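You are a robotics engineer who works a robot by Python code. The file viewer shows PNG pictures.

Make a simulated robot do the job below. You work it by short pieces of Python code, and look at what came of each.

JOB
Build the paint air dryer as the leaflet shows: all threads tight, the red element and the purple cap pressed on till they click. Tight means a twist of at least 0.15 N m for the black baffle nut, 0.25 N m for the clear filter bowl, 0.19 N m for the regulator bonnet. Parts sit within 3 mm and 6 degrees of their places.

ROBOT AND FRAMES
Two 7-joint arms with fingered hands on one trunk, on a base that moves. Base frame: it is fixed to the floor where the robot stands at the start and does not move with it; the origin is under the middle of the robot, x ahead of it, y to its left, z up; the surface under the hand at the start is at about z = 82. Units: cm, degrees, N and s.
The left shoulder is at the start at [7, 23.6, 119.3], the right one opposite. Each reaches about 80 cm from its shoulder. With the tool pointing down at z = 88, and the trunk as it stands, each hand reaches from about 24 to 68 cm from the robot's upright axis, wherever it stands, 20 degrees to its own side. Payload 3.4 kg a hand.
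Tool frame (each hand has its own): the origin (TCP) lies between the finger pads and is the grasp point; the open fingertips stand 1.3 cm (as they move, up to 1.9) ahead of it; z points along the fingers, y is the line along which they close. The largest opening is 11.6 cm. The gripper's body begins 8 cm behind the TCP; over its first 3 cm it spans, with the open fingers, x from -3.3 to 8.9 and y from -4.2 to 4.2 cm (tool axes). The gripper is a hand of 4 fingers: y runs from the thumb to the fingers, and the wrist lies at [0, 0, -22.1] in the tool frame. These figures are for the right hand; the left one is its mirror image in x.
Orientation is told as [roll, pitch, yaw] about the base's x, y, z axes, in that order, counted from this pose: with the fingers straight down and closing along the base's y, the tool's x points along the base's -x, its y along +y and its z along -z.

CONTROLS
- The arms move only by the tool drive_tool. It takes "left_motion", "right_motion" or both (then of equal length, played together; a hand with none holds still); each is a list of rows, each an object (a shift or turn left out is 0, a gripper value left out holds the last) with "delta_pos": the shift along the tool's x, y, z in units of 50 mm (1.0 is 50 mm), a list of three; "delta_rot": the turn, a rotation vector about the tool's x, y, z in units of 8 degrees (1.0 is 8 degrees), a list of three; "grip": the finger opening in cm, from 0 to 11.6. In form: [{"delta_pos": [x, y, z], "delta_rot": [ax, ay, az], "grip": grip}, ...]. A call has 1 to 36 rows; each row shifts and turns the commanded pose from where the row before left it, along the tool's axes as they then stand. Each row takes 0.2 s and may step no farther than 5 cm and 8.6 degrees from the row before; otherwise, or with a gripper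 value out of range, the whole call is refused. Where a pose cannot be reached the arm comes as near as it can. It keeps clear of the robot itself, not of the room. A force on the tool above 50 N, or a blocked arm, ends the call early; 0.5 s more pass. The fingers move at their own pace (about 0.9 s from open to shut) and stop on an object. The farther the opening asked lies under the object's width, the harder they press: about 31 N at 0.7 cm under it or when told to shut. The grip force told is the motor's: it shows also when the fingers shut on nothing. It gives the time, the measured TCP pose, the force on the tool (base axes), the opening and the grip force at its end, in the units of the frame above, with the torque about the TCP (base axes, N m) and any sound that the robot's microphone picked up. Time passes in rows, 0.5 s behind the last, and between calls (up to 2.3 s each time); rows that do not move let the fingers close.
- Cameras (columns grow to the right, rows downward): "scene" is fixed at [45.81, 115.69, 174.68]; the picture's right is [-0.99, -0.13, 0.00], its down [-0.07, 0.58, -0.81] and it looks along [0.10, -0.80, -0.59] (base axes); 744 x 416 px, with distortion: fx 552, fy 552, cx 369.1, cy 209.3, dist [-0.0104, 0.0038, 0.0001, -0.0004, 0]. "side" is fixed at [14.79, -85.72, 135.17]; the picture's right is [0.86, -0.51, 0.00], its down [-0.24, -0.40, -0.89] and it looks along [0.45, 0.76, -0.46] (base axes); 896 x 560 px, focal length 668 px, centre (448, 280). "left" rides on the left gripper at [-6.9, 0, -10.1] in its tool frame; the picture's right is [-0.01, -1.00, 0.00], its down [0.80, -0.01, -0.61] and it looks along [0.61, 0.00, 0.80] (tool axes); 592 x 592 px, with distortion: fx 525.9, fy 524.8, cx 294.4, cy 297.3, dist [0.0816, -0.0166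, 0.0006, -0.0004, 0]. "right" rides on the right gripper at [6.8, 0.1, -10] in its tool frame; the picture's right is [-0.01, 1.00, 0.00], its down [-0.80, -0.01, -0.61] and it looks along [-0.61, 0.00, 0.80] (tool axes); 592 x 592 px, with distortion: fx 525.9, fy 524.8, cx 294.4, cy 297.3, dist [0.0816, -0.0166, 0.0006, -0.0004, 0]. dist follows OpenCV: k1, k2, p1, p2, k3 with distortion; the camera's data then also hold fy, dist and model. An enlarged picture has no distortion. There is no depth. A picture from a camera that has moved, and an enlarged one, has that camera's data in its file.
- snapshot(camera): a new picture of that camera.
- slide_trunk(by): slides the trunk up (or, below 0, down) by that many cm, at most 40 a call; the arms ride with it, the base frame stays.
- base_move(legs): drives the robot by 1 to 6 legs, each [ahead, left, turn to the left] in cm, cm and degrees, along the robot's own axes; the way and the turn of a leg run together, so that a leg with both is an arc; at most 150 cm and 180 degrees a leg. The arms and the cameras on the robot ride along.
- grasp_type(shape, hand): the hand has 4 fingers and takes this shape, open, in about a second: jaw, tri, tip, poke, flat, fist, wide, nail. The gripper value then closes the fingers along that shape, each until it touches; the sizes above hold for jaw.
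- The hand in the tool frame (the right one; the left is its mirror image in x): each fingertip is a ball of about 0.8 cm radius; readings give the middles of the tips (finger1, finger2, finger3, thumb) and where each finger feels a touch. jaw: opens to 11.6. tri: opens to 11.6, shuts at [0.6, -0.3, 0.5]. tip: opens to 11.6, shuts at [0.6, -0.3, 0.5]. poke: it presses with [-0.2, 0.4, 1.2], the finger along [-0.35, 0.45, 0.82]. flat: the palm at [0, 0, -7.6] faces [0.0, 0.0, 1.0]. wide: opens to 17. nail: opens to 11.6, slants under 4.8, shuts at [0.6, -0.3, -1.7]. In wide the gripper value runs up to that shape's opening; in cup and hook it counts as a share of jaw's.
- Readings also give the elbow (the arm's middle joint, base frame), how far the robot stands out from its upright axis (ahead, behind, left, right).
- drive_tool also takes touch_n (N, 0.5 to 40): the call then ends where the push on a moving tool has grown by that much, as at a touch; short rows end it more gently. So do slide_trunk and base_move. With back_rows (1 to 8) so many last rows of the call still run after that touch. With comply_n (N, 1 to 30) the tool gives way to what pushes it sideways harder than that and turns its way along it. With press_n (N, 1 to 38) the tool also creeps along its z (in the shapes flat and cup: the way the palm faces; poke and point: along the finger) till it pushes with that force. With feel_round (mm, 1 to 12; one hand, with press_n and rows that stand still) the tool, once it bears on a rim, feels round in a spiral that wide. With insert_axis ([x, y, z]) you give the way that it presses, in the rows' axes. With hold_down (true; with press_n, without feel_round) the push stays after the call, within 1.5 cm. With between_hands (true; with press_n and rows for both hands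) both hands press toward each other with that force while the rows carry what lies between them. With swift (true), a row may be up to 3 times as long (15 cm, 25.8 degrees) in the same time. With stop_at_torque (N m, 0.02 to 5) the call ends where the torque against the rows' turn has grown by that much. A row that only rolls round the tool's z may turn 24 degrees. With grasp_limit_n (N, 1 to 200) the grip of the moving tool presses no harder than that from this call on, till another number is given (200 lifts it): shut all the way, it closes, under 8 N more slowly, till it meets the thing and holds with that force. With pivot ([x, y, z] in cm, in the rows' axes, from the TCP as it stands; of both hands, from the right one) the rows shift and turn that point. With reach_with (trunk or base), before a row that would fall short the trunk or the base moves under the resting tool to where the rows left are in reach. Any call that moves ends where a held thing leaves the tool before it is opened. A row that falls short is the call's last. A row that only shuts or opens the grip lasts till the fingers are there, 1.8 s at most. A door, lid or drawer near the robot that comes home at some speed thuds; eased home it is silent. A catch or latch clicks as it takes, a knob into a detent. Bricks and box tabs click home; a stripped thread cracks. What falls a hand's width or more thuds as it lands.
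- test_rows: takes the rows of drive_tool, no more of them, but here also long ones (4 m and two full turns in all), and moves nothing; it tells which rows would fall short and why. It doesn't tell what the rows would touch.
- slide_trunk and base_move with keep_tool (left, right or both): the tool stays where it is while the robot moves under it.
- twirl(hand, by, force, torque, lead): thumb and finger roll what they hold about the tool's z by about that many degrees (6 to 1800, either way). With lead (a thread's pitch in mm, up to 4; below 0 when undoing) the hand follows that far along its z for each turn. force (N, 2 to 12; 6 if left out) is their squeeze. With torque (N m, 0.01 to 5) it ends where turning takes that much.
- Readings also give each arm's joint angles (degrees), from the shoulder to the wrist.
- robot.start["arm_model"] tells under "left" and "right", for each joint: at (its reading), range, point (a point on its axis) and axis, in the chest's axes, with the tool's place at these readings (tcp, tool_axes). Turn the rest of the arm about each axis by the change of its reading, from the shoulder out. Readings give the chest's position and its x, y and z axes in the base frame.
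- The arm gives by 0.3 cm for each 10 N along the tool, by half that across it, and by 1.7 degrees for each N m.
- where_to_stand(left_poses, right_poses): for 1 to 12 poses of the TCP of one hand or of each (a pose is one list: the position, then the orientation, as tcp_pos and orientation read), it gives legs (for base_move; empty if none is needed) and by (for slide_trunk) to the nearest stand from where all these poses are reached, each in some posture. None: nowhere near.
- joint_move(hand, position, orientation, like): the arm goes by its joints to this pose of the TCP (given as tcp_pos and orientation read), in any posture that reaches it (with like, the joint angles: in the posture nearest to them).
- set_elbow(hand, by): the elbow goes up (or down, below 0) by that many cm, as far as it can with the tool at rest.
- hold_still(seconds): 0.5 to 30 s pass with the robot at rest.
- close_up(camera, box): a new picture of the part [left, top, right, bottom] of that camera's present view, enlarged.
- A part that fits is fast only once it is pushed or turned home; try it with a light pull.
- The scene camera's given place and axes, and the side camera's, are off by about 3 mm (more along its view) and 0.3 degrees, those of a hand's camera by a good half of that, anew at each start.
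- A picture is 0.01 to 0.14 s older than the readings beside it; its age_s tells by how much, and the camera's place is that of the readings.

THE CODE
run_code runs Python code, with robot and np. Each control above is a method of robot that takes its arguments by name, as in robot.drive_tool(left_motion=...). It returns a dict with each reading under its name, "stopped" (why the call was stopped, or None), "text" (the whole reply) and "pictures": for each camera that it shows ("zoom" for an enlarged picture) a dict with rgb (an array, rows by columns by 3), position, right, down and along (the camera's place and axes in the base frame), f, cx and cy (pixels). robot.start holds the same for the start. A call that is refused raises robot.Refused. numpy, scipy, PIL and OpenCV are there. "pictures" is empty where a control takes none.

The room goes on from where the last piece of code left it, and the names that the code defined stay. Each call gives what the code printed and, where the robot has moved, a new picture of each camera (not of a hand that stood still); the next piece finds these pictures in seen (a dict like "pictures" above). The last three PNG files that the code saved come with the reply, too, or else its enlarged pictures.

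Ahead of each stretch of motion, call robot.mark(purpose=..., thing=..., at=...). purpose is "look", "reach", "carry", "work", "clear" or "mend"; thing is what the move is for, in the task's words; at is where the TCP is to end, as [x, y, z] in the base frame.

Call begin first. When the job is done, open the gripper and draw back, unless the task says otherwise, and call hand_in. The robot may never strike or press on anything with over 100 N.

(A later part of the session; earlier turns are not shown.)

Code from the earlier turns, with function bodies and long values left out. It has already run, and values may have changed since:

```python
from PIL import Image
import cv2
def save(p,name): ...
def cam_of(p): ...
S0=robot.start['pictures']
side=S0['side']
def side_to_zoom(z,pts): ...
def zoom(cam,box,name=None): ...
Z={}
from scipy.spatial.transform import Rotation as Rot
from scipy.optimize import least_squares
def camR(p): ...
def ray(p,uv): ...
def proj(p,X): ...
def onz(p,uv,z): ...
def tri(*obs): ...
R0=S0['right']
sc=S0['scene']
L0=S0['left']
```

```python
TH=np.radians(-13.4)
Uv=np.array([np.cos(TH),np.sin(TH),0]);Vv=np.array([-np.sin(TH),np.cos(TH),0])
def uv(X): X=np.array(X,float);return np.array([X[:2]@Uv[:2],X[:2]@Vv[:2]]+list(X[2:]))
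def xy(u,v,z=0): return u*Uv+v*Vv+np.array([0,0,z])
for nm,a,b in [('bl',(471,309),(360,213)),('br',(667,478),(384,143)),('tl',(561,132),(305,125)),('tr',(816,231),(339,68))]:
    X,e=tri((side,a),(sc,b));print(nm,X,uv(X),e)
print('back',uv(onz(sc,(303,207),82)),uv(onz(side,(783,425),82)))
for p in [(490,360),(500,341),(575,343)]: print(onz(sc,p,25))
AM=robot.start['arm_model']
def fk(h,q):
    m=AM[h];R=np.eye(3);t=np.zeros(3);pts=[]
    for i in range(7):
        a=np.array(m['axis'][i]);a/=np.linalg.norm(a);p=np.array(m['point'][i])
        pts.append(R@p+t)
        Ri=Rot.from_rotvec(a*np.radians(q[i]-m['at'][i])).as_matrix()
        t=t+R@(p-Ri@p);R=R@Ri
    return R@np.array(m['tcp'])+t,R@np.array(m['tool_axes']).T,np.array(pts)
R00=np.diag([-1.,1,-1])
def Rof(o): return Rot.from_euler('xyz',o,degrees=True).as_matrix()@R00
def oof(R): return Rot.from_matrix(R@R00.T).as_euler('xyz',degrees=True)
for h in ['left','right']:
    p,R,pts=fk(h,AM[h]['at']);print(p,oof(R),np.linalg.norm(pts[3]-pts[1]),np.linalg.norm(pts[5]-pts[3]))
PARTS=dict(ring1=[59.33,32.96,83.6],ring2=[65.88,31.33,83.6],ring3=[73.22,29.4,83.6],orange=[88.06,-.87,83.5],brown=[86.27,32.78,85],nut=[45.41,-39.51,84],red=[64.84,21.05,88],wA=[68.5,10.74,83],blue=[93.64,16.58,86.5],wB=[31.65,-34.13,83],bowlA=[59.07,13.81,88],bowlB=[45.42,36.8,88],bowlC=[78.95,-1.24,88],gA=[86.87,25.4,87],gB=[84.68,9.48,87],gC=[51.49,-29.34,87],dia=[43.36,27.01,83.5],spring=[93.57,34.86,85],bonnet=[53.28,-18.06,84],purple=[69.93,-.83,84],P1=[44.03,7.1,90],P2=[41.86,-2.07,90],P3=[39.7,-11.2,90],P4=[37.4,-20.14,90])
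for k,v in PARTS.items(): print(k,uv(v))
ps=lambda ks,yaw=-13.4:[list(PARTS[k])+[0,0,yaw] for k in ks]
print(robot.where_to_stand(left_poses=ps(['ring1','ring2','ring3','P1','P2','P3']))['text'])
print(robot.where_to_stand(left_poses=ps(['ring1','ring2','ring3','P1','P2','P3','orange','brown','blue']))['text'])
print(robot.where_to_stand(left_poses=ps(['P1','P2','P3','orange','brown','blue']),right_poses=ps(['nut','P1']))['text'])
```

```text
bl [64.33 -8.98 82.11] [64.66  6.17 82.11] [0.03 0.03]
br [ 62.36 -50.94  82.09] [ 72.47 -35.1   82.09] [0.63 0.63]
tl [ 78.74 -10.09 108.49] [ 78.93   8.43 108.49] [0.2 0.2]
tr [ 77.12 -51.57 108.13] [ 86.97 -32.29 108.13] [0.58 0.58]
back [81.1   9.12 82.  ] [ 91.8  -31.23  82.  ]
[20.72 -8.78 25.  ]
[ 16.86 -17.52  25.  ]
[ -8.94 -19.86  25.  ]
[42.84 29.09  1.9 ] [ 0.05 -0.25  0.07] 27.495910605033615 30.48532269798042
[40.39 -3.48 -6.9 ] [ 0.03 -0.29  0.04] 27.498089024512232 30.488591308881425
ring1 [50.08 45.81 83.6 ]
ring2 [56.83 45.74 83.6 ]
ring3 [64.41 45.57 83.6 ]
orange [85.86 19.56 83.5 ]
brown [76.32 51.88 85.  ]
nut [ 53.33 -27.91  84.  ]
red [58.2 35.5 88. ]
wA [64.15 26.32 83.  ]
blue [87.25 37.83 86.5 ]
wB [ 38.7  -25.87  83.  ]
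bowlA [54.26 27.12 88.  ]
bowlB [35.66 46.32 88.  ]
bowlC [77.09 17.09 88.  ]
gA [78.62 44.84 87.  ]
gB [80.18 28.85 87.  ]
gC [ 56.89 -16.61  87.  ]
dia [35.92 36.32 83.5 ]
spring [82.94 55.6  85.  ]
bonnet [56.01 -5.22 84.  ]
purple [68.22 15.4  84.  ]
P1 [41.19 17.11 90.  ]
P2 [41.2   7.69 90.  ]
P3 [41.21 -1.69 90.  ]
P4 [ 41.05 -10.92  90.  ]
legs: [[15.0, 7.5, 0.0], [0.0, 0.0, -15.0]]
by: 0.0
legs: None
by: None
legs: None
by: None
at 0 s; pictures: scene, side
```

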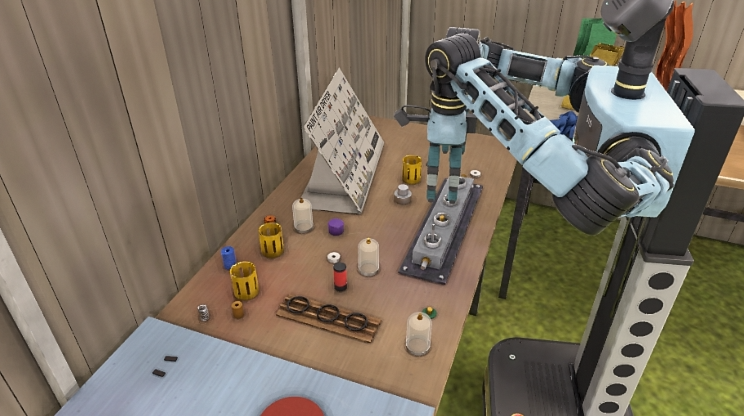

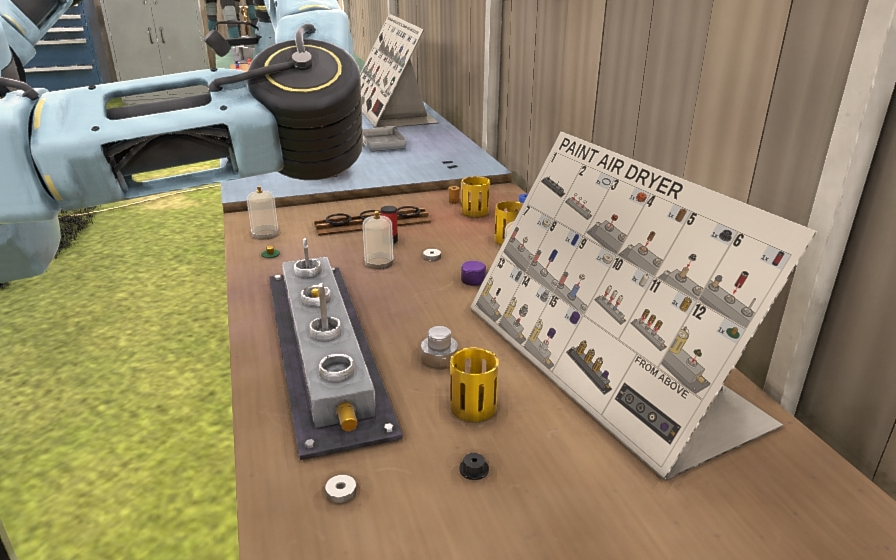

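```python
RD=dict(robot.start); LOG=[]
def upd(r,show=True):
    global RD
    RD={**RD,**{k:v for k,v in r.items() if k!='pictures'}}
    LOG.append({k:v for k,v in r.items() if k!='pictures'})
    return r
def pose(h): return np.array(RD[h+'_tcp_pos'],float),Rof(RD[h+'_orientation'])
def st(h):
    p=np.array(RD[h+'_tcp_pos'])
    print(h,'t',RD['clock'],'p',p,'uv',uv(p)[:2],'o',RD[h+'_orientation'],'F',RD[h+'_force'],'T',RD[h+'_wrist_torque'],'open',RD[h+'_opening'],RD[h+'_gripper_force'],'q',RD[h+'_joint angles'],'stopped',RD.get('stopped'))
def yaw_now(h,near=None):
    y=RD[h+'_orientation'][2]
    return y if near is None else y+360*np.round((near-y)/360)
def curve(W,blend):
    W=[np.array(w,float) for w in W];out=[W[0]]
    for i in range(1,len(W)-1):
        a,b,c=W[i-1],W[i],W[i+1]
        la=max(np.linalg.norm((b-a)[:3]),1e-6);lc=max(np.linalg.norm((c-b)[:3]),1e-6)
        bl=blend[i-1] if hasattr(blend,'__len__') else blend
        p0=b+(a-b)*min(bl/la,.5);p1=b+(c-b)*min(bl/lc,.5)
        out+=list(np.linspace(out[-1],p0,40)[1:])
        t=np.linspace(0,1,30)[1:,None]
        out+=list((1-t)**2*p0+2*t*(1-t)*b+t*t*p1)
    out+=list(np.linspace(out[-1],W[-1],40)[1:])
    return np.array(out)
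def plan(h,wps,v=4.0,w=8.2,blend=4,n=None,ramp=2.5,ramp_end=None,y0=None):
    """wps: (pos, dyaw from now (deg), grip or None)"""
    p0,R0_=pose(h);o=RD[h+'_orientation']
    g=GR[h];W=[list(p0)+[0,g]]
    for wp in wps:
        if len(wp)>2 and wp[2] is not None: g=wp[2]
        W.append(list(wp[0])+[wp[1],g])
    C=curve(W,blend);d=np.diff(C,axis=0)
    ds=np.maximum.reduce([np.linalg.norm(d[:,:3],axis=1)/v,np.abs(d[:,3])/w,np.abs(d[:,4])/2.5])+1e-9
    s=np.r_[0,np.cumsum(ds)];L=s[-1]
    re=ramp if ramp_end is None else ramp_end
    N=int(np.ceil(L+(ramp+re)/2)) if n is None else n
    tt=np.linspace(0,N,N*20+1);sp=np.minimum.reduce([np.ones_like(tt),tt/max(ramp,1e-6),(N-tt)/max(re,1e-6)])
    cs=np.r_[0,np.cumsum((sp[1:]+sp[:-1])/2)];cs=cs/cs[-1]*L
    sk=cs[::20];Q=np.stack([np.interp(sk,s,C[:,j]) for j in range(5)],1)
    P=[]
    for k,q in enumerate(Q):
        f=1-sk[k]/L
        tl=np.array(o[:2])*f if LEVEL else np.array(o[:2])
        P.append((q[:3],Rof([tl[0],tl[1],o[2]+q[3]]),q[4]))
    return P
LEVEL=True
GR={'left':11.6,'right':11.6}
def rows_of(P):
    rows=[]
    for (pa,Ra,ga),(pb,Rb,gb) in zip(P[:-1],P[1:]):
        rows.append(dict(delta_pos=[float(x) for x in Ra.T@(pb-pa)/5],delta_rot=[float(x) for x in np.degrees(Rot.from_matrix(Ra.T@Rb).as_rotvec())/8],grip=float(np.clip(gb,0,11.6))))
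    return rows
def test(**kw):
    return robot.test_rows(**{h+'_motion':rows_of(P) for h,P in kw.items()})['text']
def run(plans,**kw):
    R={h:rows_of(P) for h,P in plans.items()};n=max(len(r) for r in R.values())
    for h in R: R[h]+=[dict(delta_pos=[0,0,0])]*(n-len(R[h]))
    for i in range(0,n,36):
        r=upd(robot.drive_tool(**{h+'_motion':R[h][i:i+36] for h in R},**kw))
        if r['stopped']: break
    for h in R:
        GR[h]=plans[h][-1][2]; st(h); print('   err',pose(h)[0]-plans[h][-1][0],'rows',n)
    return r
def base_to(u,v,hd=-13.4,**kw):
    x,y,a=RD['robot x, y, heading'];t=xy(u,v)[:2]-[x,y];da=hd-a
    m=np.radians(a+da/2);l=np.array([[np.cos(m),np.sin(m)],[-np.sin(m),np.cos(m)]])@t/np.sinc(da/360)
    r=upd(robot.base_move(legs=[[float(l[0]),float(l[1]),float(da)]],**kw))
    print('base',RD['robot x, y, heading'],uv(RD['robot x, y, heading'][:2]),r['stopped']);return r
# calibration pictures from the start pose (nothing moves)
PIC={}
def tiles(cam,n=2,ov=20):
    s=592//n;return [zoom(cam,[max(0,i*s-ov),max(0,j*s-ov),min(592,(i+1)*s+ov),min(592,(j+1)*s+ov)]) for j in range(n) for i in range(n)]
PIC['r0']=tiles('right',3);PIC['l0']=tiles('left',3)
robot.mark(purpose="reach",thing="O-ring",at=[59.3,33.0,84.1])
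r=base_to(11.5,11)
print(r['text'])
```

```text
base [14.39, 7.8, -13.1] [12.19 10.92] None
clock: 2.4
left_tcp_pos: [63.25, 26.56, 120.9]
left_orientation: [-0.2, 0.2, -12.9]
left_force: [0.1, -0.4, 0.5]
left_wrist_torque: [0.02, 0.05, 0.04]
left_opening: 11.57
left_gripper_force: 0.1
left_shape: jaw
left_fingertips: [[-1.87, 6.55, 0.57], [1.99, 6.58, 0.45], [1.86, -6.62, 0.45], [-1.89, -6.62, 0.5]]
left_joint angles: [125.4, 57.0, -92.6, 93.7, 112.4, -115.3, 131.3]
left_elbow: [44.86, 46.66, 129.26]
right_tcp_pos: [53.4, -4.51, 112.24]
right_orientation: [-0.1, 0.1, -13.0]
right_force: [-0.4, -0.2, 1.2]
right_wrist_torque: [-0.01, 0.01, 0.01]
right_opening: 11.59
right_gripper_force: 0.1
right_shape: jaw
right_fingertips: [[1.91, 6.61, 0.57], [-1.93, 6.5, 0.48], [-1.9, -6.53, 0.57], [1.95, -6.58, 0.47]]
right_joint angles: [91.5, 18.7, -64.8, 98.4, 95.5, -115.3, -8.8]
right_elbow: [40.36, -29.09, 121.36]
trunk travel left (down, up): [-70.0, 24.0]
robot x, y, heading: [14.39, 7.8, -13.1]
stands out: [53.1, 26.3, 51.6, 36.5]
chest position: [14.58, 7.95, 119.41]
chest axes: [[0.9743, -0.2252, -0.0031], [0.2252, 0.9743, -0.001], [0.0033, 0.0003, 1.0]]
at 2 s; pictures: scene, right, left, side, 055_zoom.png, 056_zoom.png, 057_zoom.png
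```

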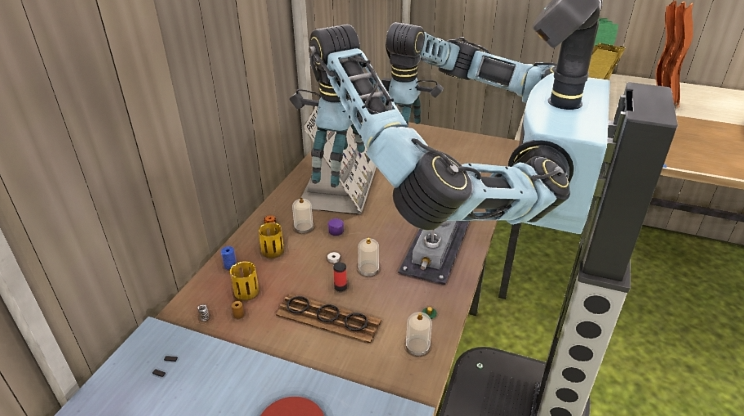

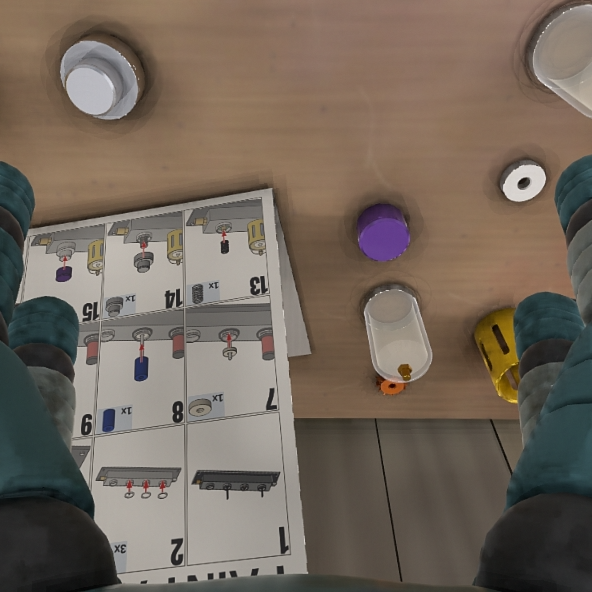

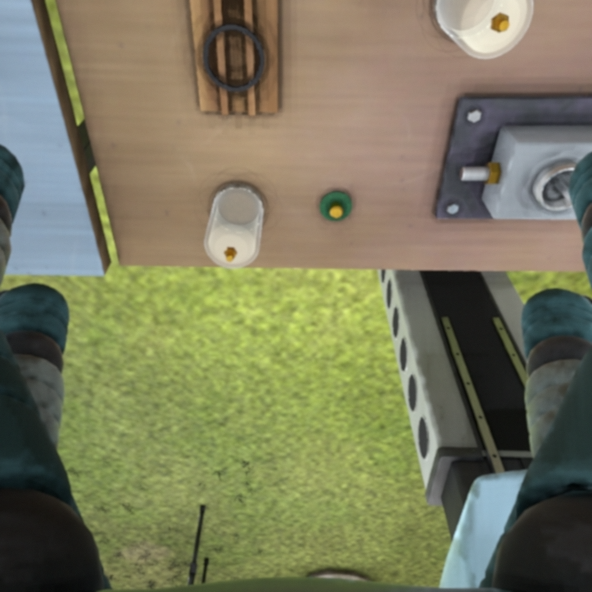

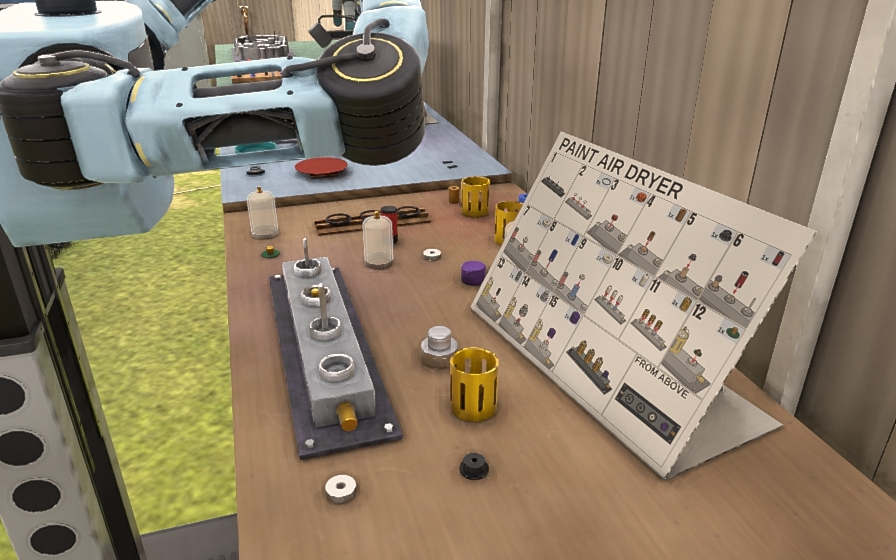

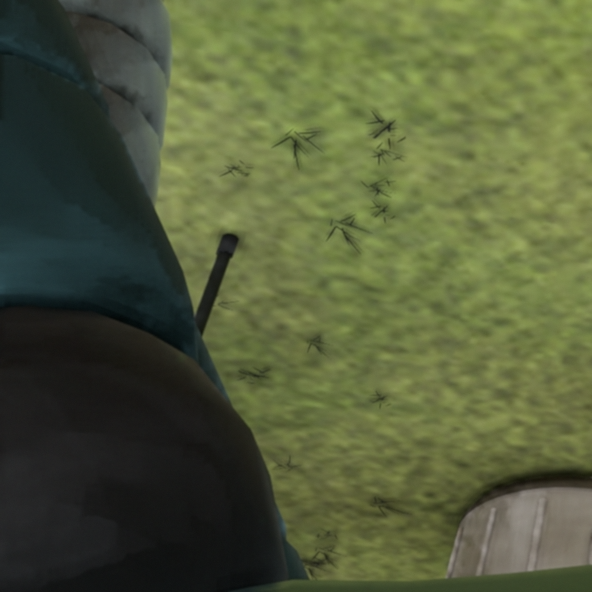

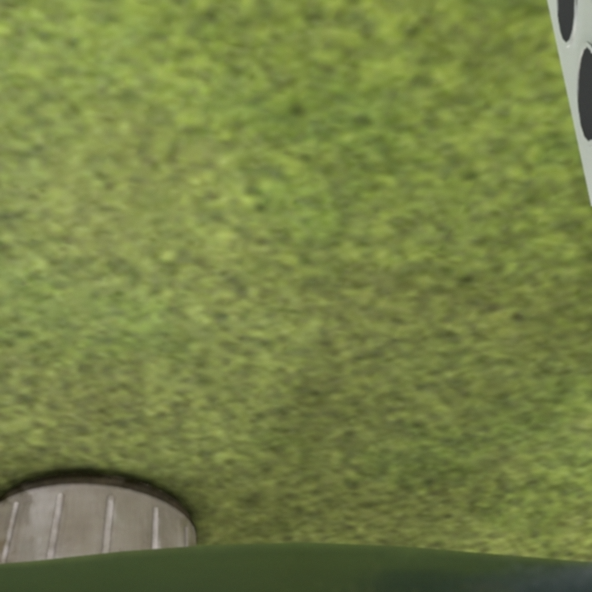

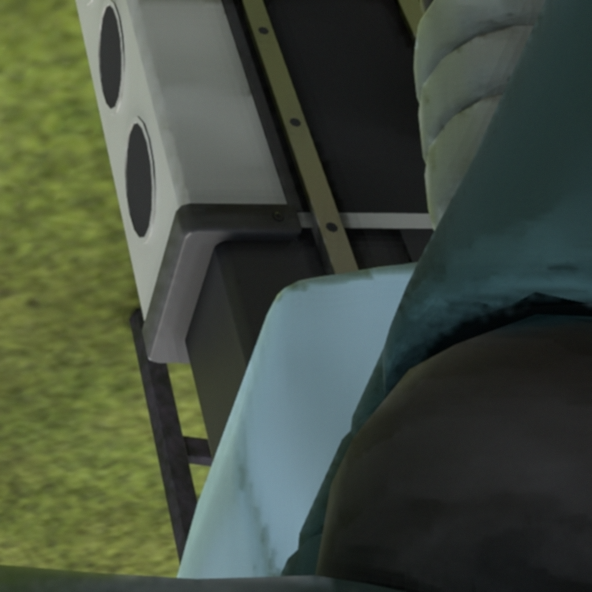

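```python
src=r'''
from scipy.ndimage import map_coordinates, gaussian_filter
def zat(cam,X,half,name=None):
    """enlarged picture round the 3D point X, half = half size in cm"""
    p=robot.snapshot(camera=cam)['pictures'][cam]
    H,W=p['rgb'].shape[:2]
    c=proj(p,X)[0];d=(np.array(X)-p['position'])@np.array(p['along'])
    s=max(half/d*p['f'],H/12);sx=s*W/H
    x0=np.clip(c[0]-sx,0,max(W-2*sx,0));y0=np.clip(c[1]-s,0,max(H-2*s,0))
    z=zoom(cam,[int(x0),int(y0),int(min(x0+2*sx,W)),int(min(y0+2*s,H))],name)
    z['cam']=cam
    if cam in('left','right'): z['tcp']=pose(cam)
    return z
def frame_of(P):
    X=np.array([P['x'],P['y'],P['z']]);R=Rot.from_rotvec(np.radians([P.get('rx',0),P.get('ry',0),0])).as_matrix();return X,R
def val(P,a): return a(P) if callable(a) else (P[a] if isinstance(a,str) else a)
def prim_pts(pic,P,pr):
    """returns 3D points and 3D points displaced outward/tangent; angles count from the direction to the camera"""
    X,R=frame_of(P);c=R.T@(np.array(pic['position'])-X);a0=np.arctan2(c[1],c[0]);D=np.hypot(c[0],c[1])
    k=pr[0]
    if k=='circ':
        r=val(P,pr[1]);z=val(P,pr[2]);a=a0+np.radians(np.concatenate([np.arange(s,e,4.) for s,e in pr[3]]))
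        f=lambda a:np.stack([r*np.cos(a),r*np.sin(a),z+0*a],1)
        A,B=f(a),f(a+1e-3)
    elif k=='side':
        r=val(P,pr[1]);z=np.linspace(val(P,pr[2]),val(P,pr[3]),pr[5] if len(pr)>5 else 20);A=[];B=[]
        for sg in pr[4]:
            a=a0+sg*np.arccos(r/D);q=np.stack([r*np.cos(a)+0*z,r*np.sin(a)+0*z,z],1);A.append(q);B.append(q+[0,0,sg*1e-3])
        A=np.concatenate(A);B=np.concatenate(B)
    elif k=='tor':
        Rm=val(P,pr[1]);rm=val(P,pr[2]);z=val(P,pr[3]);sg=pr[5];a=a0+np.radians(np.concatenate([np.arange(s,e,4.) for s,e in pr[4]]))
        def f(a):
            C=np.stack([Rm*np.cos(a),Rm*np.sin(a),z+0*a],1);T=np.stack([-np.sin(a),np.cos(a),0*a],1)
            N=np.cross(T,c-C);N/=np.linalg.norm(N,axis=1)[:,None];return C+sg*rm*N
        A,B=f(a),f(a+1e-3)
        if sg<0: B=2*A-B
    return A@R.T+X,B@R.T+X
def prim_img(pic,P,pr):
    A,B=prim_pts(pic,P,pr);a=proj(pic,A);t=proj(pic,B)-a;t/=np.linalg.norm(t,axis=1)[:,None]
    return a,np.stack([-t[:,1],t[:,0]],1)   # normal points outward
def find_edges(pic,a,n,rng,chan):
    if '_s' not in pic: pic['_s']=gaussian_filter(pic['rgb'].astype(float),(1.2,1.2,0))
    I=pic['_s'];s=np.arange(-rng-1,rng+1.01,.5);t=np.stack([n[:,1],-n[:,0]],1);prof=0
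    for o in(-2,0,2):
        q=a[:,None]+n[:,None]*s[None,:,None]+o*t[:,None]
        prof=prof+np.stack([map_coordinates(I[...,c],[q[...,1]-PO,q[...,0]-PO],order=1,mode='nearest') for c in range(3)],-1)/3
    g=prof[:,2:]-prof[:,:-2];s=s[1:-1]
    g=np.linalg.norm(g,axis=2) if chan is None else -(g@np.array(chan,float))   # chan: what is larger inside
    gw=g*(1-.3*(s/rng)**2);k=np.clip(gw.argmax(1),1,len(s)-2);i=np.arange(len(a))
    y0,y1,y2=g[i,k-1],g[i,k],g[i,k+1];den=y0-2*y1+y2
    d=s[k]+.5*np.clip(np.where(den<-1e-9,.5*(y0-y2)/np.minimum(den,-1e-9),0),-1,1)
    H,W=I.shape[:2];e=a+n*d[:,None]
    ok=(y1>1.0)&(e[:,0]>3)&(e[:,0]<W-4)&(e[:,1]>3)&(e[:,1]<H-4)&(np.abs(d)<rng-.4)
    return e,ok
PO=0.5
def fit(obs,P,free,rngs=(14,8,4,3),name=None,prior=None,quiet=False):
    """obs: list of (pic,[(prim,chan),...])"""
    P=dict(P);P0=dict(P)
    for rng in rngs:
        E=[]
        for pic,prs in obs:
            for pr,ch in prs:
                a,n=prim_img(pic,P,pr);e,ok=find_edges(pic,a,n,rng,ch);E.append((pic,pr,e,ok))
        def res(x):
            Q={**P,**dict(zip(free,x))};o=[]
            for pic,pr,e,ok in E:
                a,n=prim_img(pic,Q,pr);o.append((((e-a)*n).sum(1))[ok])
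            if prior: o.append(np.array([(Q[k]-P0[k])/s for k,s in prior.items()]))
            return np.concatenate(o)
        r=least_squares(res,[P[k] for k in free],loss='cauchy',f_scale=max(rng/6,.7),x_scale='jac');P.update(dict(zip(free,r.x)))
    e=res(r.x);P['_E']=E
    if not quiet: print({k:round(float(v),3) for k,v in P.items() if k[0]!='_'},'n',len(e),'med',round(float(np.median(np.abs(e))),2),'in1.5',round(float((np.abs(e)<1.5).mean()),2))
    if name: overlay(obs,P,name,E)
    return P
def overlay(obs,P,name,E=()):
    ims=[]
    for pic,prs in obs:
        im=pic['rgb'].copy()
        for pr,ch in prs:
            for q in prim_img(pic,P,pr)[0]: cv2.circle(im,(int((q[0]-PO)*16),int((q[1]-PO)*16)),14,(0,255,0),-1,cv2.LINE_AA,4)
        for pc,pr,e,ok in E:
            if pc is pic:
                for q in e[ok]:
                    im[int(q[1]),int(q[0])]=(255,0,255)
        ims.append(im)
    side_by(ims,name)
def side_by(ims,name):
    ims=[i['rgb'] if isinstance(i,dict) else i for i in ims]
    H=max(i.shape[0] for i in ims)
    Image.fromarray(np.concatenate([np.pad(i,((0,H-i.shape[0]),(0,0),(0,0))) for i in ims],1)).save(name)
def P3(X,**k): return dict(x=float(X[0]),y=float(X[1]),z=float(X[2]),**k)
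def XYZ(P): return np.array([P['x'],P['y'],P['z']])
BR=(.33,.33,.33);DK=(-.33,-.33,-.33);ALL=[(0,360)]
'''
open('vis.py','w').write(src);exec(src)
a=zat('left',PARTS['ring1'],4);b=zat('side',PARTS['ring1'],4);c=zat('scene',PARTS['ring1'],4)
PIC['ring1_a']=(a,b,c)
RING=lambda arcs=ALL:[(('tor','R','r',0,arcs,1),(-1,0,0)),(('tor','R','r',0,arcs,-1),(-1,0,0))]
overlay([(a,RING()),(b,RING()),(c,RING())],P3(PARTS['ring1'],R=2.4,r=.22),'z0.png')
```

```text
at 2 s; pictures: none, as the robot has not moved
```

View /workdir/runs/start0/z0.png

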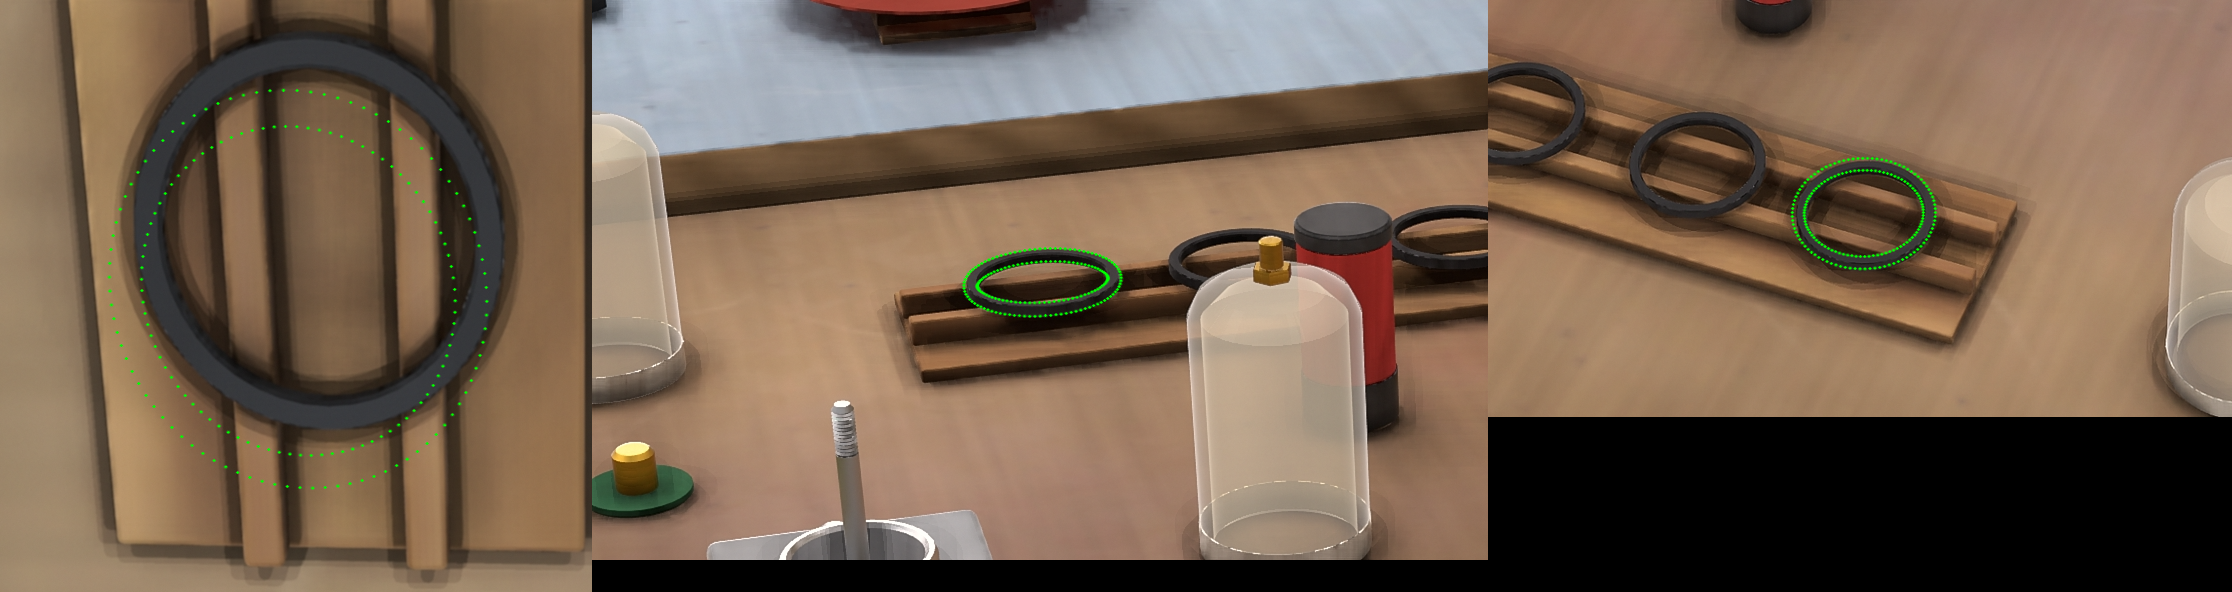

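```python
PIC['r1']=tiles('right',3);PIC['l1']=tiles('left',3)
Image.fromarray(np.zeros((8,8,3),np.uint8)).save('n.png')
X=np.array([59.7,33.0,91.5])
PL=plan('left',[(X,-194.4-yaw_now('left'),7.5)])
PR=plan('right',[(xy(50,-27,112),76.6-yaw_now('right'))],n=len(PL)-1)
print(len(PL),test(left=PL,right=PR))
```

```text
26 every row is in reach
left fingertips at the last pose, as now bent (base frame): [[56.0, 27.1, 91.0], [59.7, 26.2, 91.1], [63.0, 38.9, 91.1], [59.3, 39.9, 91.1]]
right fingertips at the last pose, as now bent (base frame): [[35.3, -38.3, 111.5], [36.2, -34.6, 111.5], [49.0, -37.7, 111.5], [48.1, -41.4, 111.5]]
at 2 s; pictures: scene, side, n.png
```

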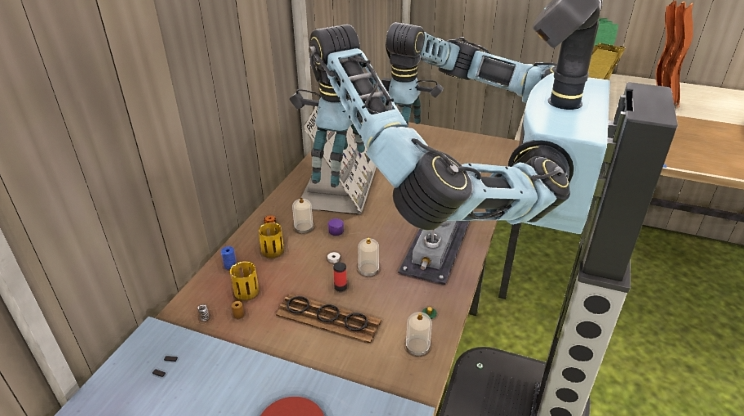

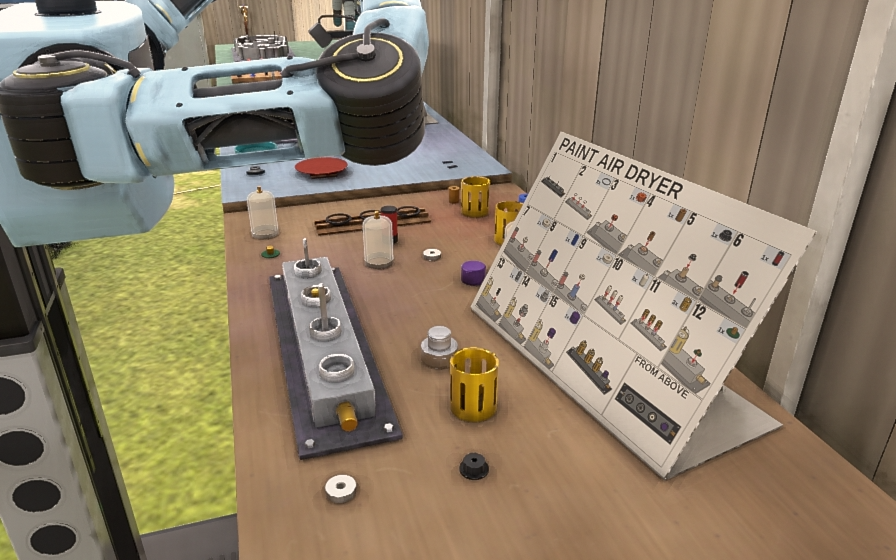

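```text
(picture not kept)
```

```python
robot.mark(purpose="reach",thing="O-ring",at=[59.7,33.0,84.1])
r=run(dict(left=PL,right=PR))
print(RD['left_elbow'],RD['right_elbow'],RD['left_fingertips'])
a=zat('left',[59.9,33.1,83.6],4);PIC['ring1_b']=a
overlay([(a,RING())],P3([59.9,33.1,83.6],R=2.4,r=.22),'z0.png')
```

```text
left t 8.7 p [59.52 32.89 91.61] uv [50.28 45.79] o [-0.1, 0.1, 165.6] F [0.2, 0.4, -0.6] T [0.01, 0.03, -0.01] open 7.45 0.0 q [95.5, 83.7, -106.4, 120.6, 84.7, -80.3, -54.1] stopped None
   err [-0.18 -0.11  0.11] rows 25
right t 8.7 p [ 42.11 -38.04 112.01] uv [ 49.78 -27.25] o [-0.1, -0.2, 76.7] F [0.9, -0.1, -0.5] T [0.03, -0.02, 0.0] open 11.59 0.0 q [98.7, 83.3, -71.5, 112.4, 102.1, -114.3, -147.7] stopped None
   err [-0.27 -0.19  0.01] rows 25
[38.28, 54.01, 118.92] [15.1, -43.98, 121.23] [[-1.89, 4.66, 0.34], [1.78, 4.6, 0.4], [1.97, -4.68, 0.39], [-1.95, -4.61, 0.52]]
at 9 s; pictures: scene, right, left, side, z0.png
```

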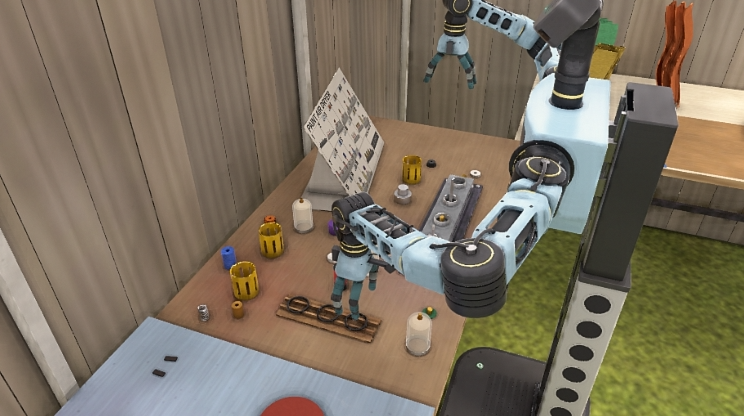

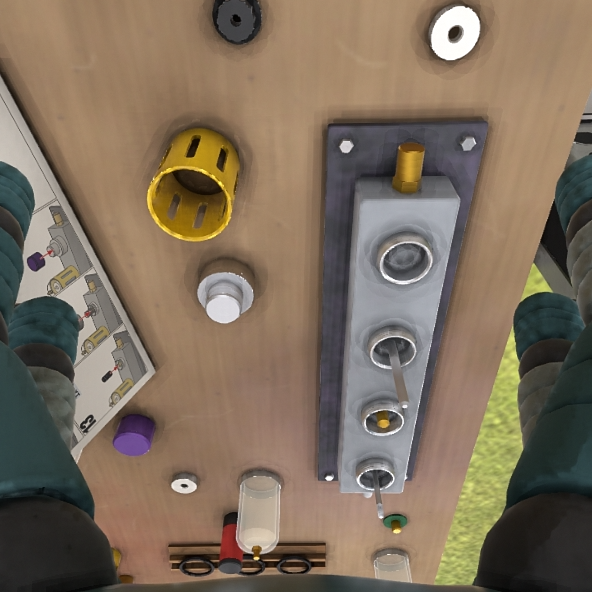

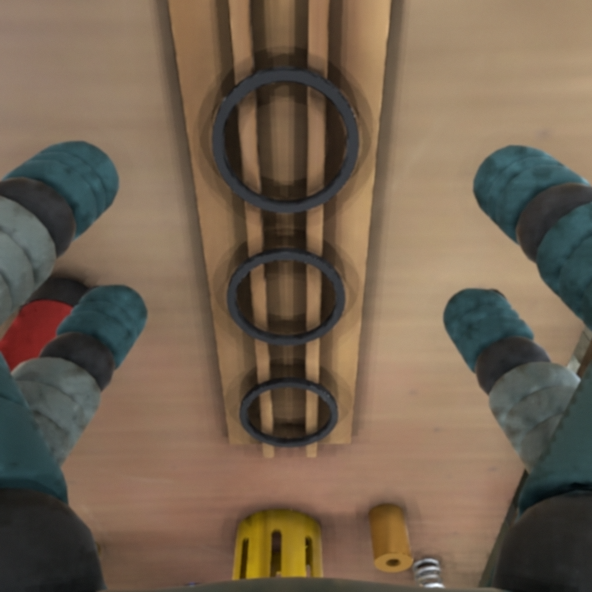

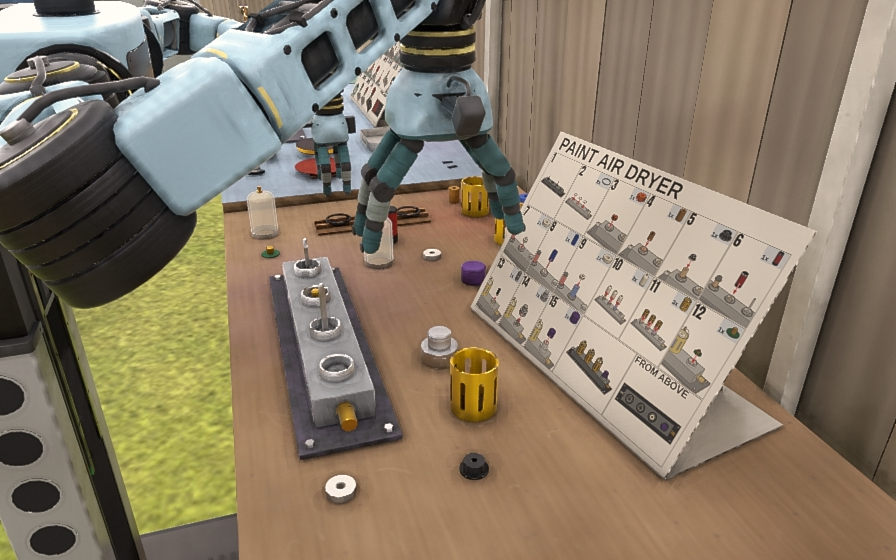

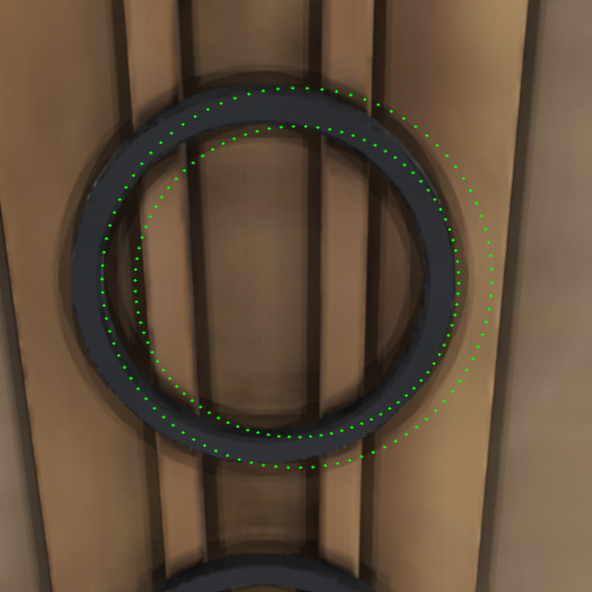

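```python
PIC['r2']=tiles('right',3);PIC['l2']=tiles('left',3)
PORT=[np.array(PARTS[k][:2]+[87.95]) for k in ['P1','P2','P3','P4']]
zs=[zat('right',p,3) for p in PORT];PIC['ports_r2']=zs
side_by(zs[:2],'z0.png');side_by(zs[2:],'z1.png')
side_by([zat('right',[45.4,-39.5,83.5],3),zat('right',[31.65,-34.13,82.6],3)],'z2.png')
```

```text
at 9 s; pictures: z0.png, z1.png, z2.png
```

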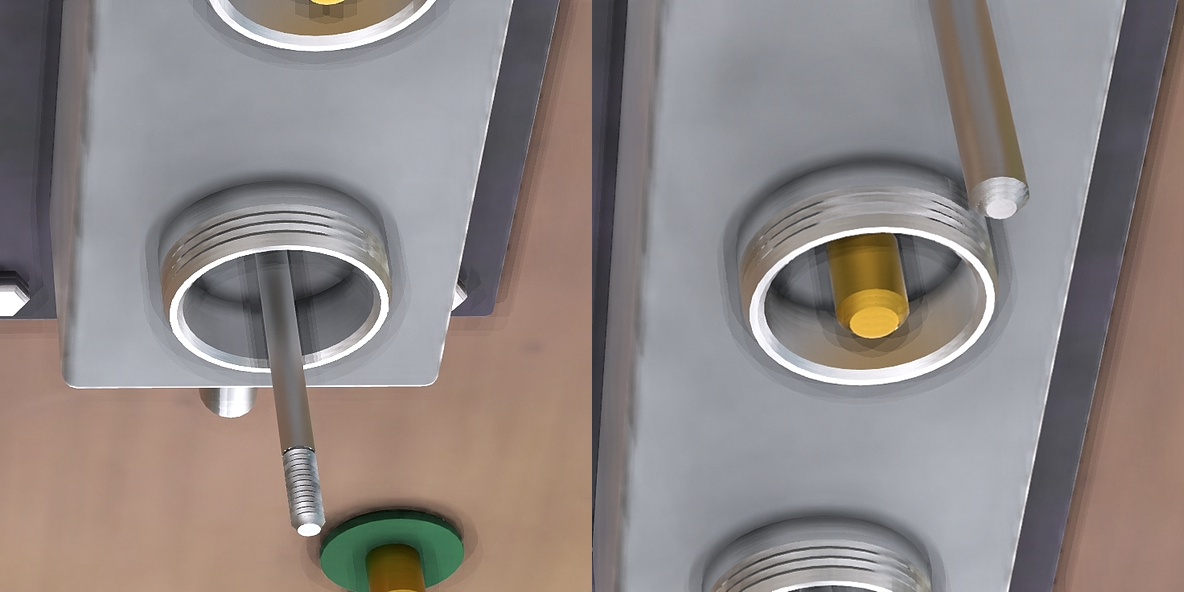

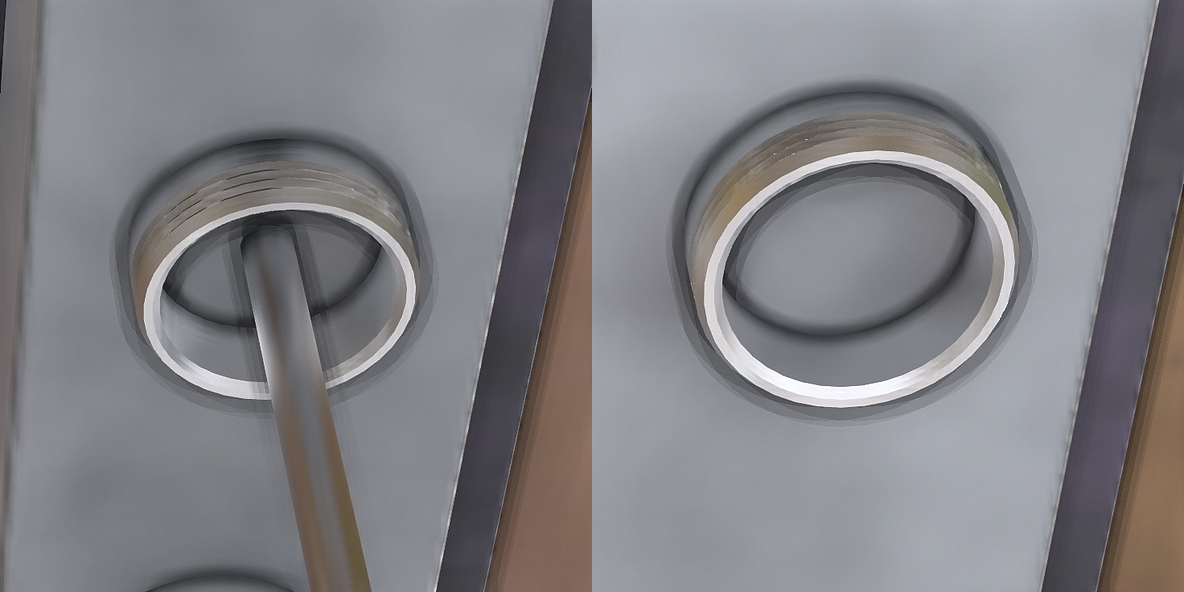

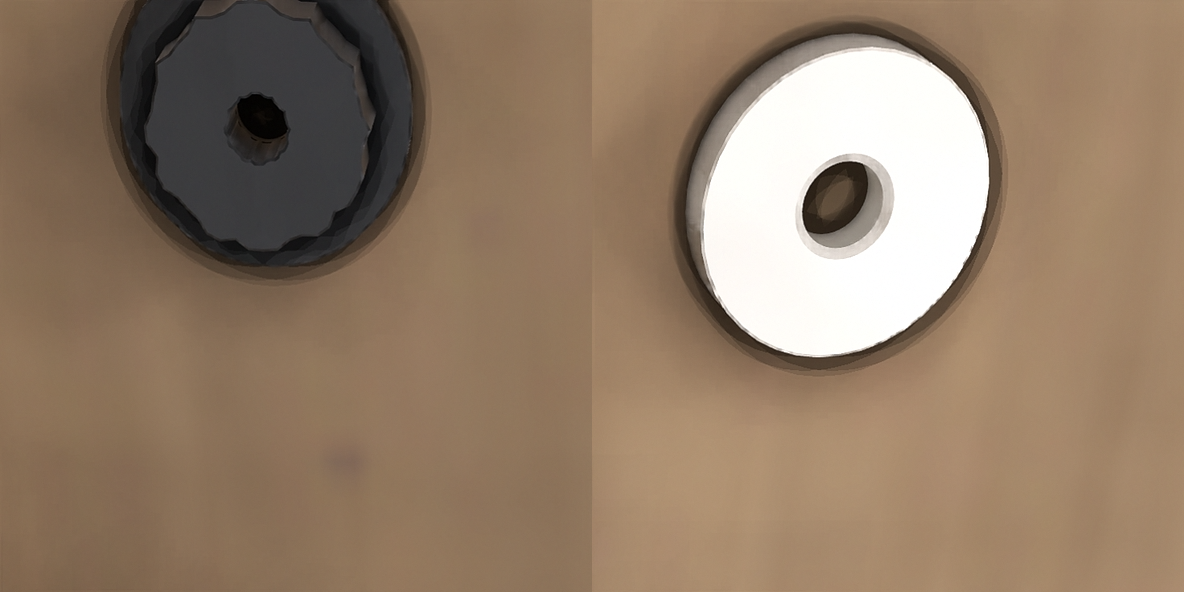

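```python
src2=r'''
def coarse(pic,P,prs,N=70,step=2):
    if '_s3' not in pic:
        I=gaussian_filter(pic['rgb'].astype(np.float32),(2,2,0));pic['_s3']=(np.gradient(I,axis=1),np.gradient(I,axis=0))
    gx,gy=pic['_s3'];H,W=gx.shape[:2]
    sh=np.arange(-N,N+1,step);SX,SY=np.meshgrid(sh,sh);S=np.zeros(SX.shape)
    for pr,ch in prs:
        a,n=prim_img(pic,P,pr)
        for q,m in zip(a,n):
            X=np.round(q[0]+SX).astype(int);Y=np.round(q[1]+SY).astype(int);ok=(X>=0)&(X<W)&(Y>=0)&(Y<H)
            X=np.clip(X,0,W-1);Y=np.clip(Y,0,H-1);g=gx[Y,X]*m[0]+gy[Y,X]*m[1]
            g=np.linalg.norm(g,axis=2) if ch is None else -(g@np.array(ch,float))
            S+=np.sqrt(np.clip(g,0,None))*ok
    k=np.unravel_index(S.argmax(),S.shape)
    X=onz(pic,proj(pic,XYZ(P))[0]+[SX[k],SY[k]],P['z'])
    return {**P,'x':X[0],'y':X[1]}
def best_tile(pics,X,r):
    best=None
    for p in pics:
        if (np.array(X)-p['position'])@p['along']<=0: continue
        q=proj(p,X)[0];H,W=p['rgb'].shape[:2];m=min(q[0],q[1],W-q[0],H-q[1])
        if best is None or m>best[0]: best=(m,p)
    return best[1] if best and best[0]>10 else None
def crop(pic,P,prs,S=160):
    a=np.concatenate([prim_img(pic,P,pr)[0] for pr,c in prs]);c=(a.max(0)+a.min(0))/2;h=max((a.max(0)-a.min(0)).max()*.65,15);k=S/2/h
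    im=cv2.warpAffine(pic['rgb'],np.array([[k,0,S/2-k*(c[0]-PO)],[0,k,S/2-k*(c[1]-PO)]]),(S,S))
    for q in a[::3]: cv2.circle(im,tuple(int(t*16) for t in (q-c)*k+S/2),12,(0,255,0),-1,cv2.LINE_AA,4)
    return im
def sheet(ims,name,n=8):
    ims=ims+[np.zeros_like(ims[0])]*(-len(ims)%n)
    Image.fromarray(np.concatenate([np.concatenate(ims[i:i+n],1) for i in range(0,len(ims),n)])).save(name)
'''
open('vis2.py','w').write(src2);exec(src2)
CIRC=lambda ch,arcs=ALL:[(('circ','R',0,arcs),ch)]
FEAT={}
for i,p in enumerate(PORT): FEAT['P%d'%(i+1)]=(P3(p,R=1.96),CIRC(BR))
FEAT['wA']=(P3([68.5,10.74,82.8],R=1.5),CIRC((0,0,1)));FEAT['wB']=(P3([31.65,-34.13,82.8],R=1.5),CIRC((0,0,1)))
for k in['ring1','ring2','ring3']: FEAT[k]=(P3(PARTS[k],R=2.38,r=.21),RING())
FEAT['dia']=(P3([43.36,27.01,82.2],R=1.6),CIRC((-1,0,0)))
FEAT['bonnet']=(P3([53.28,-18.06,86.2],R=1.25),CIRC(BR))
FEAT['gC']=(P3([51.49,-29.34,88.7],R=2.8),[(('circ','R',0,[(100,260)]),(.5,.3,-.8)),(('side','R',0,-5,(1,-1)),(.5,.3,-.8))])
SETS={k:PIC[k] for k in['r0','r1','r2','l0','l1','l2']}
SETS['l1']=[PIC['ring1_a'][0]]+SETS['l1']
VIS=dict(r0=['P1','P2','wA','bonnet'],r1=['wA','bonnet'],r2=['P1','P2','P3','P4','wA','wB','bonnet','gC','dia','ring1','ring3'],l1=['ring1','dia'],l2=['ring1','ring2','ring3'],
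  side=['P1','P2','P3','P4','wA','wB','bonnet','gC','dia','ring1'],scene=['P2','P3','P4','wB','bonnet','gC','dia','ring3'])
OBS=[];ims=[]
def add_obs(sn,k,pic,N=None):
    P,prs=FEAT[k]
    d=np.linalg.norm(XYZ(P)-pic['position'])
    P=coarse(pic,P,prs,N=N or int(min(80,1.0/d*pic['f'])))
    P=fit([(pic,prs)],P,['x','y','R'],rngs=(7,4,3),quiet=True)
    OBS.append(dict(set=sn,k=k,pic=pic,uv=proj(pic,XYZ(P))[0],ang=P['R']/((XYZ(P)-pic['position'])@pic['along'])))
    im=crop(pic,P,prs);cv2.putText(im,sn+' '+k,(2,12),0,.45,(255,255,0),1);ims.append(im)
    print(sn,k,XYZ(P),round(P['R'],3))
for sn,ks in VIS.items():
    for k in ks:
        X=XYZ(FEAT[k][0])
        pic=zat(sn,X,3) if sn in('side','scene') else (zat('right',X,3.5) if sn=='r2' else best_tile(SETS[sn],X,2))
        add_obs(sn,k,pic)
for k in['wA','ring1','ring2','P1']: add_obs('scene',k,{'wA':Z['sc1'],'ring1':Z['sc3'],'ring2':Z['sc3'],'P1':Z['sc2']}[k])
add_obs('side','ring3',Z['sd1'])
sheet(ims,'z0.png')
```

```text
r0 P1 [44.61  6.95 87.95] 2.011
r0 P2 [42.42 -2.36 87.95] 2.014
r0 wA [69.08 10.54 82.8 ] 1.588
r0 bonnet [ 53.97 -18.42  86.2 ] 1.449
r1 wA [69.23 10.39 82.8 ] 1.586
r1 bonnet [ 54.01 -18.66  86.2 ] 1.457
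r2 P1 [44.41  7.37 87.95] 2.007
r2 P2 [42.21 -1.93 87.95] 2.005
r2 P3 [ 40.01 -11.22  87.95] 2.007
r2 P4 [ 37.8  -20.51  87.95] 2.007
r2 wA [68.98 10.69 82.8 ] 1.593
r2 wB [ 32.2 -34.5  82.8] 1.591
r2 bonnet [ 53.76 -18.12  86.2 ] 1.45
r2 gC [ 52.13 -29.42  88.7 ] 2.754
r2 dia [43.92 26.23 82.2 ] 1.671
r2 ring1 [59.83 32.3  83.6 ] 2.462
r2 ring3 [73.79 29.16 83.6 ] 2.367
l1 ring1 [59.96 32.16 83.6 ] 2.363
l1 dia [44.08 26.47 82.2 ] 1.71
l2 ring1 [59.4  32.72 83.6 ] 2.377
l2 ring2 [66.   31.05 83.6 ] 2.353
l2 ring3 [73.61 29.25 83.6 ] 2.358
side P1 [44.09  7.84 87.95] 2.026
side P2 [41.92 -1.49 87.95] 2.022
side P3 [ 39.75 -10.83  87.95] 2.02
side P4 [ 37.58 -20.17  87.95] 2.019
side wA [68.58 11.02 82.8 ] 1.599
side wB [ 31.81 -34.49  82.8 ] 1.598
side bonnet [ 53.3  -18.22  86.2 ] 1.467
side gC [ 52.  -29.3  88.7] 2.829
side dia [43.25 26.5  82.2 ] 1.633
side ring1 [59.36 32.73 83.6 ] 2.481
scene P2 [41.49 -1.93 87.95] 1.994
scene P3 [ 39.28 -11.09  87.95] 2.0
scene P4 [ 37.06 -20.26  87.95] 2.002
scene wB [ 31.39 -33.59  82.8 ] 1.56
scene bonnet [ 52.89 -17.58  86.2 ] 1.437
scene gC [ 51.13 -29.05  88.7 ] 2.884
scene dia [43.33 27.11 82.2 ] 1.708
scene ring3 [73.04 29.68 83.6 ] 2.337
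scene wA [68.17 11.18 82.8 ] 1.566
scene ring1 [59.25 33.11 83.6 ] 2.349
scene ring2 [65.8  31.41 83.6 ] 2.345
scene P1 [43.72  7.25 87.95] 2.061
side ring3 [73.21 29.3  83.6 ] 2.478
at 9 s; pictures: z0.png
```

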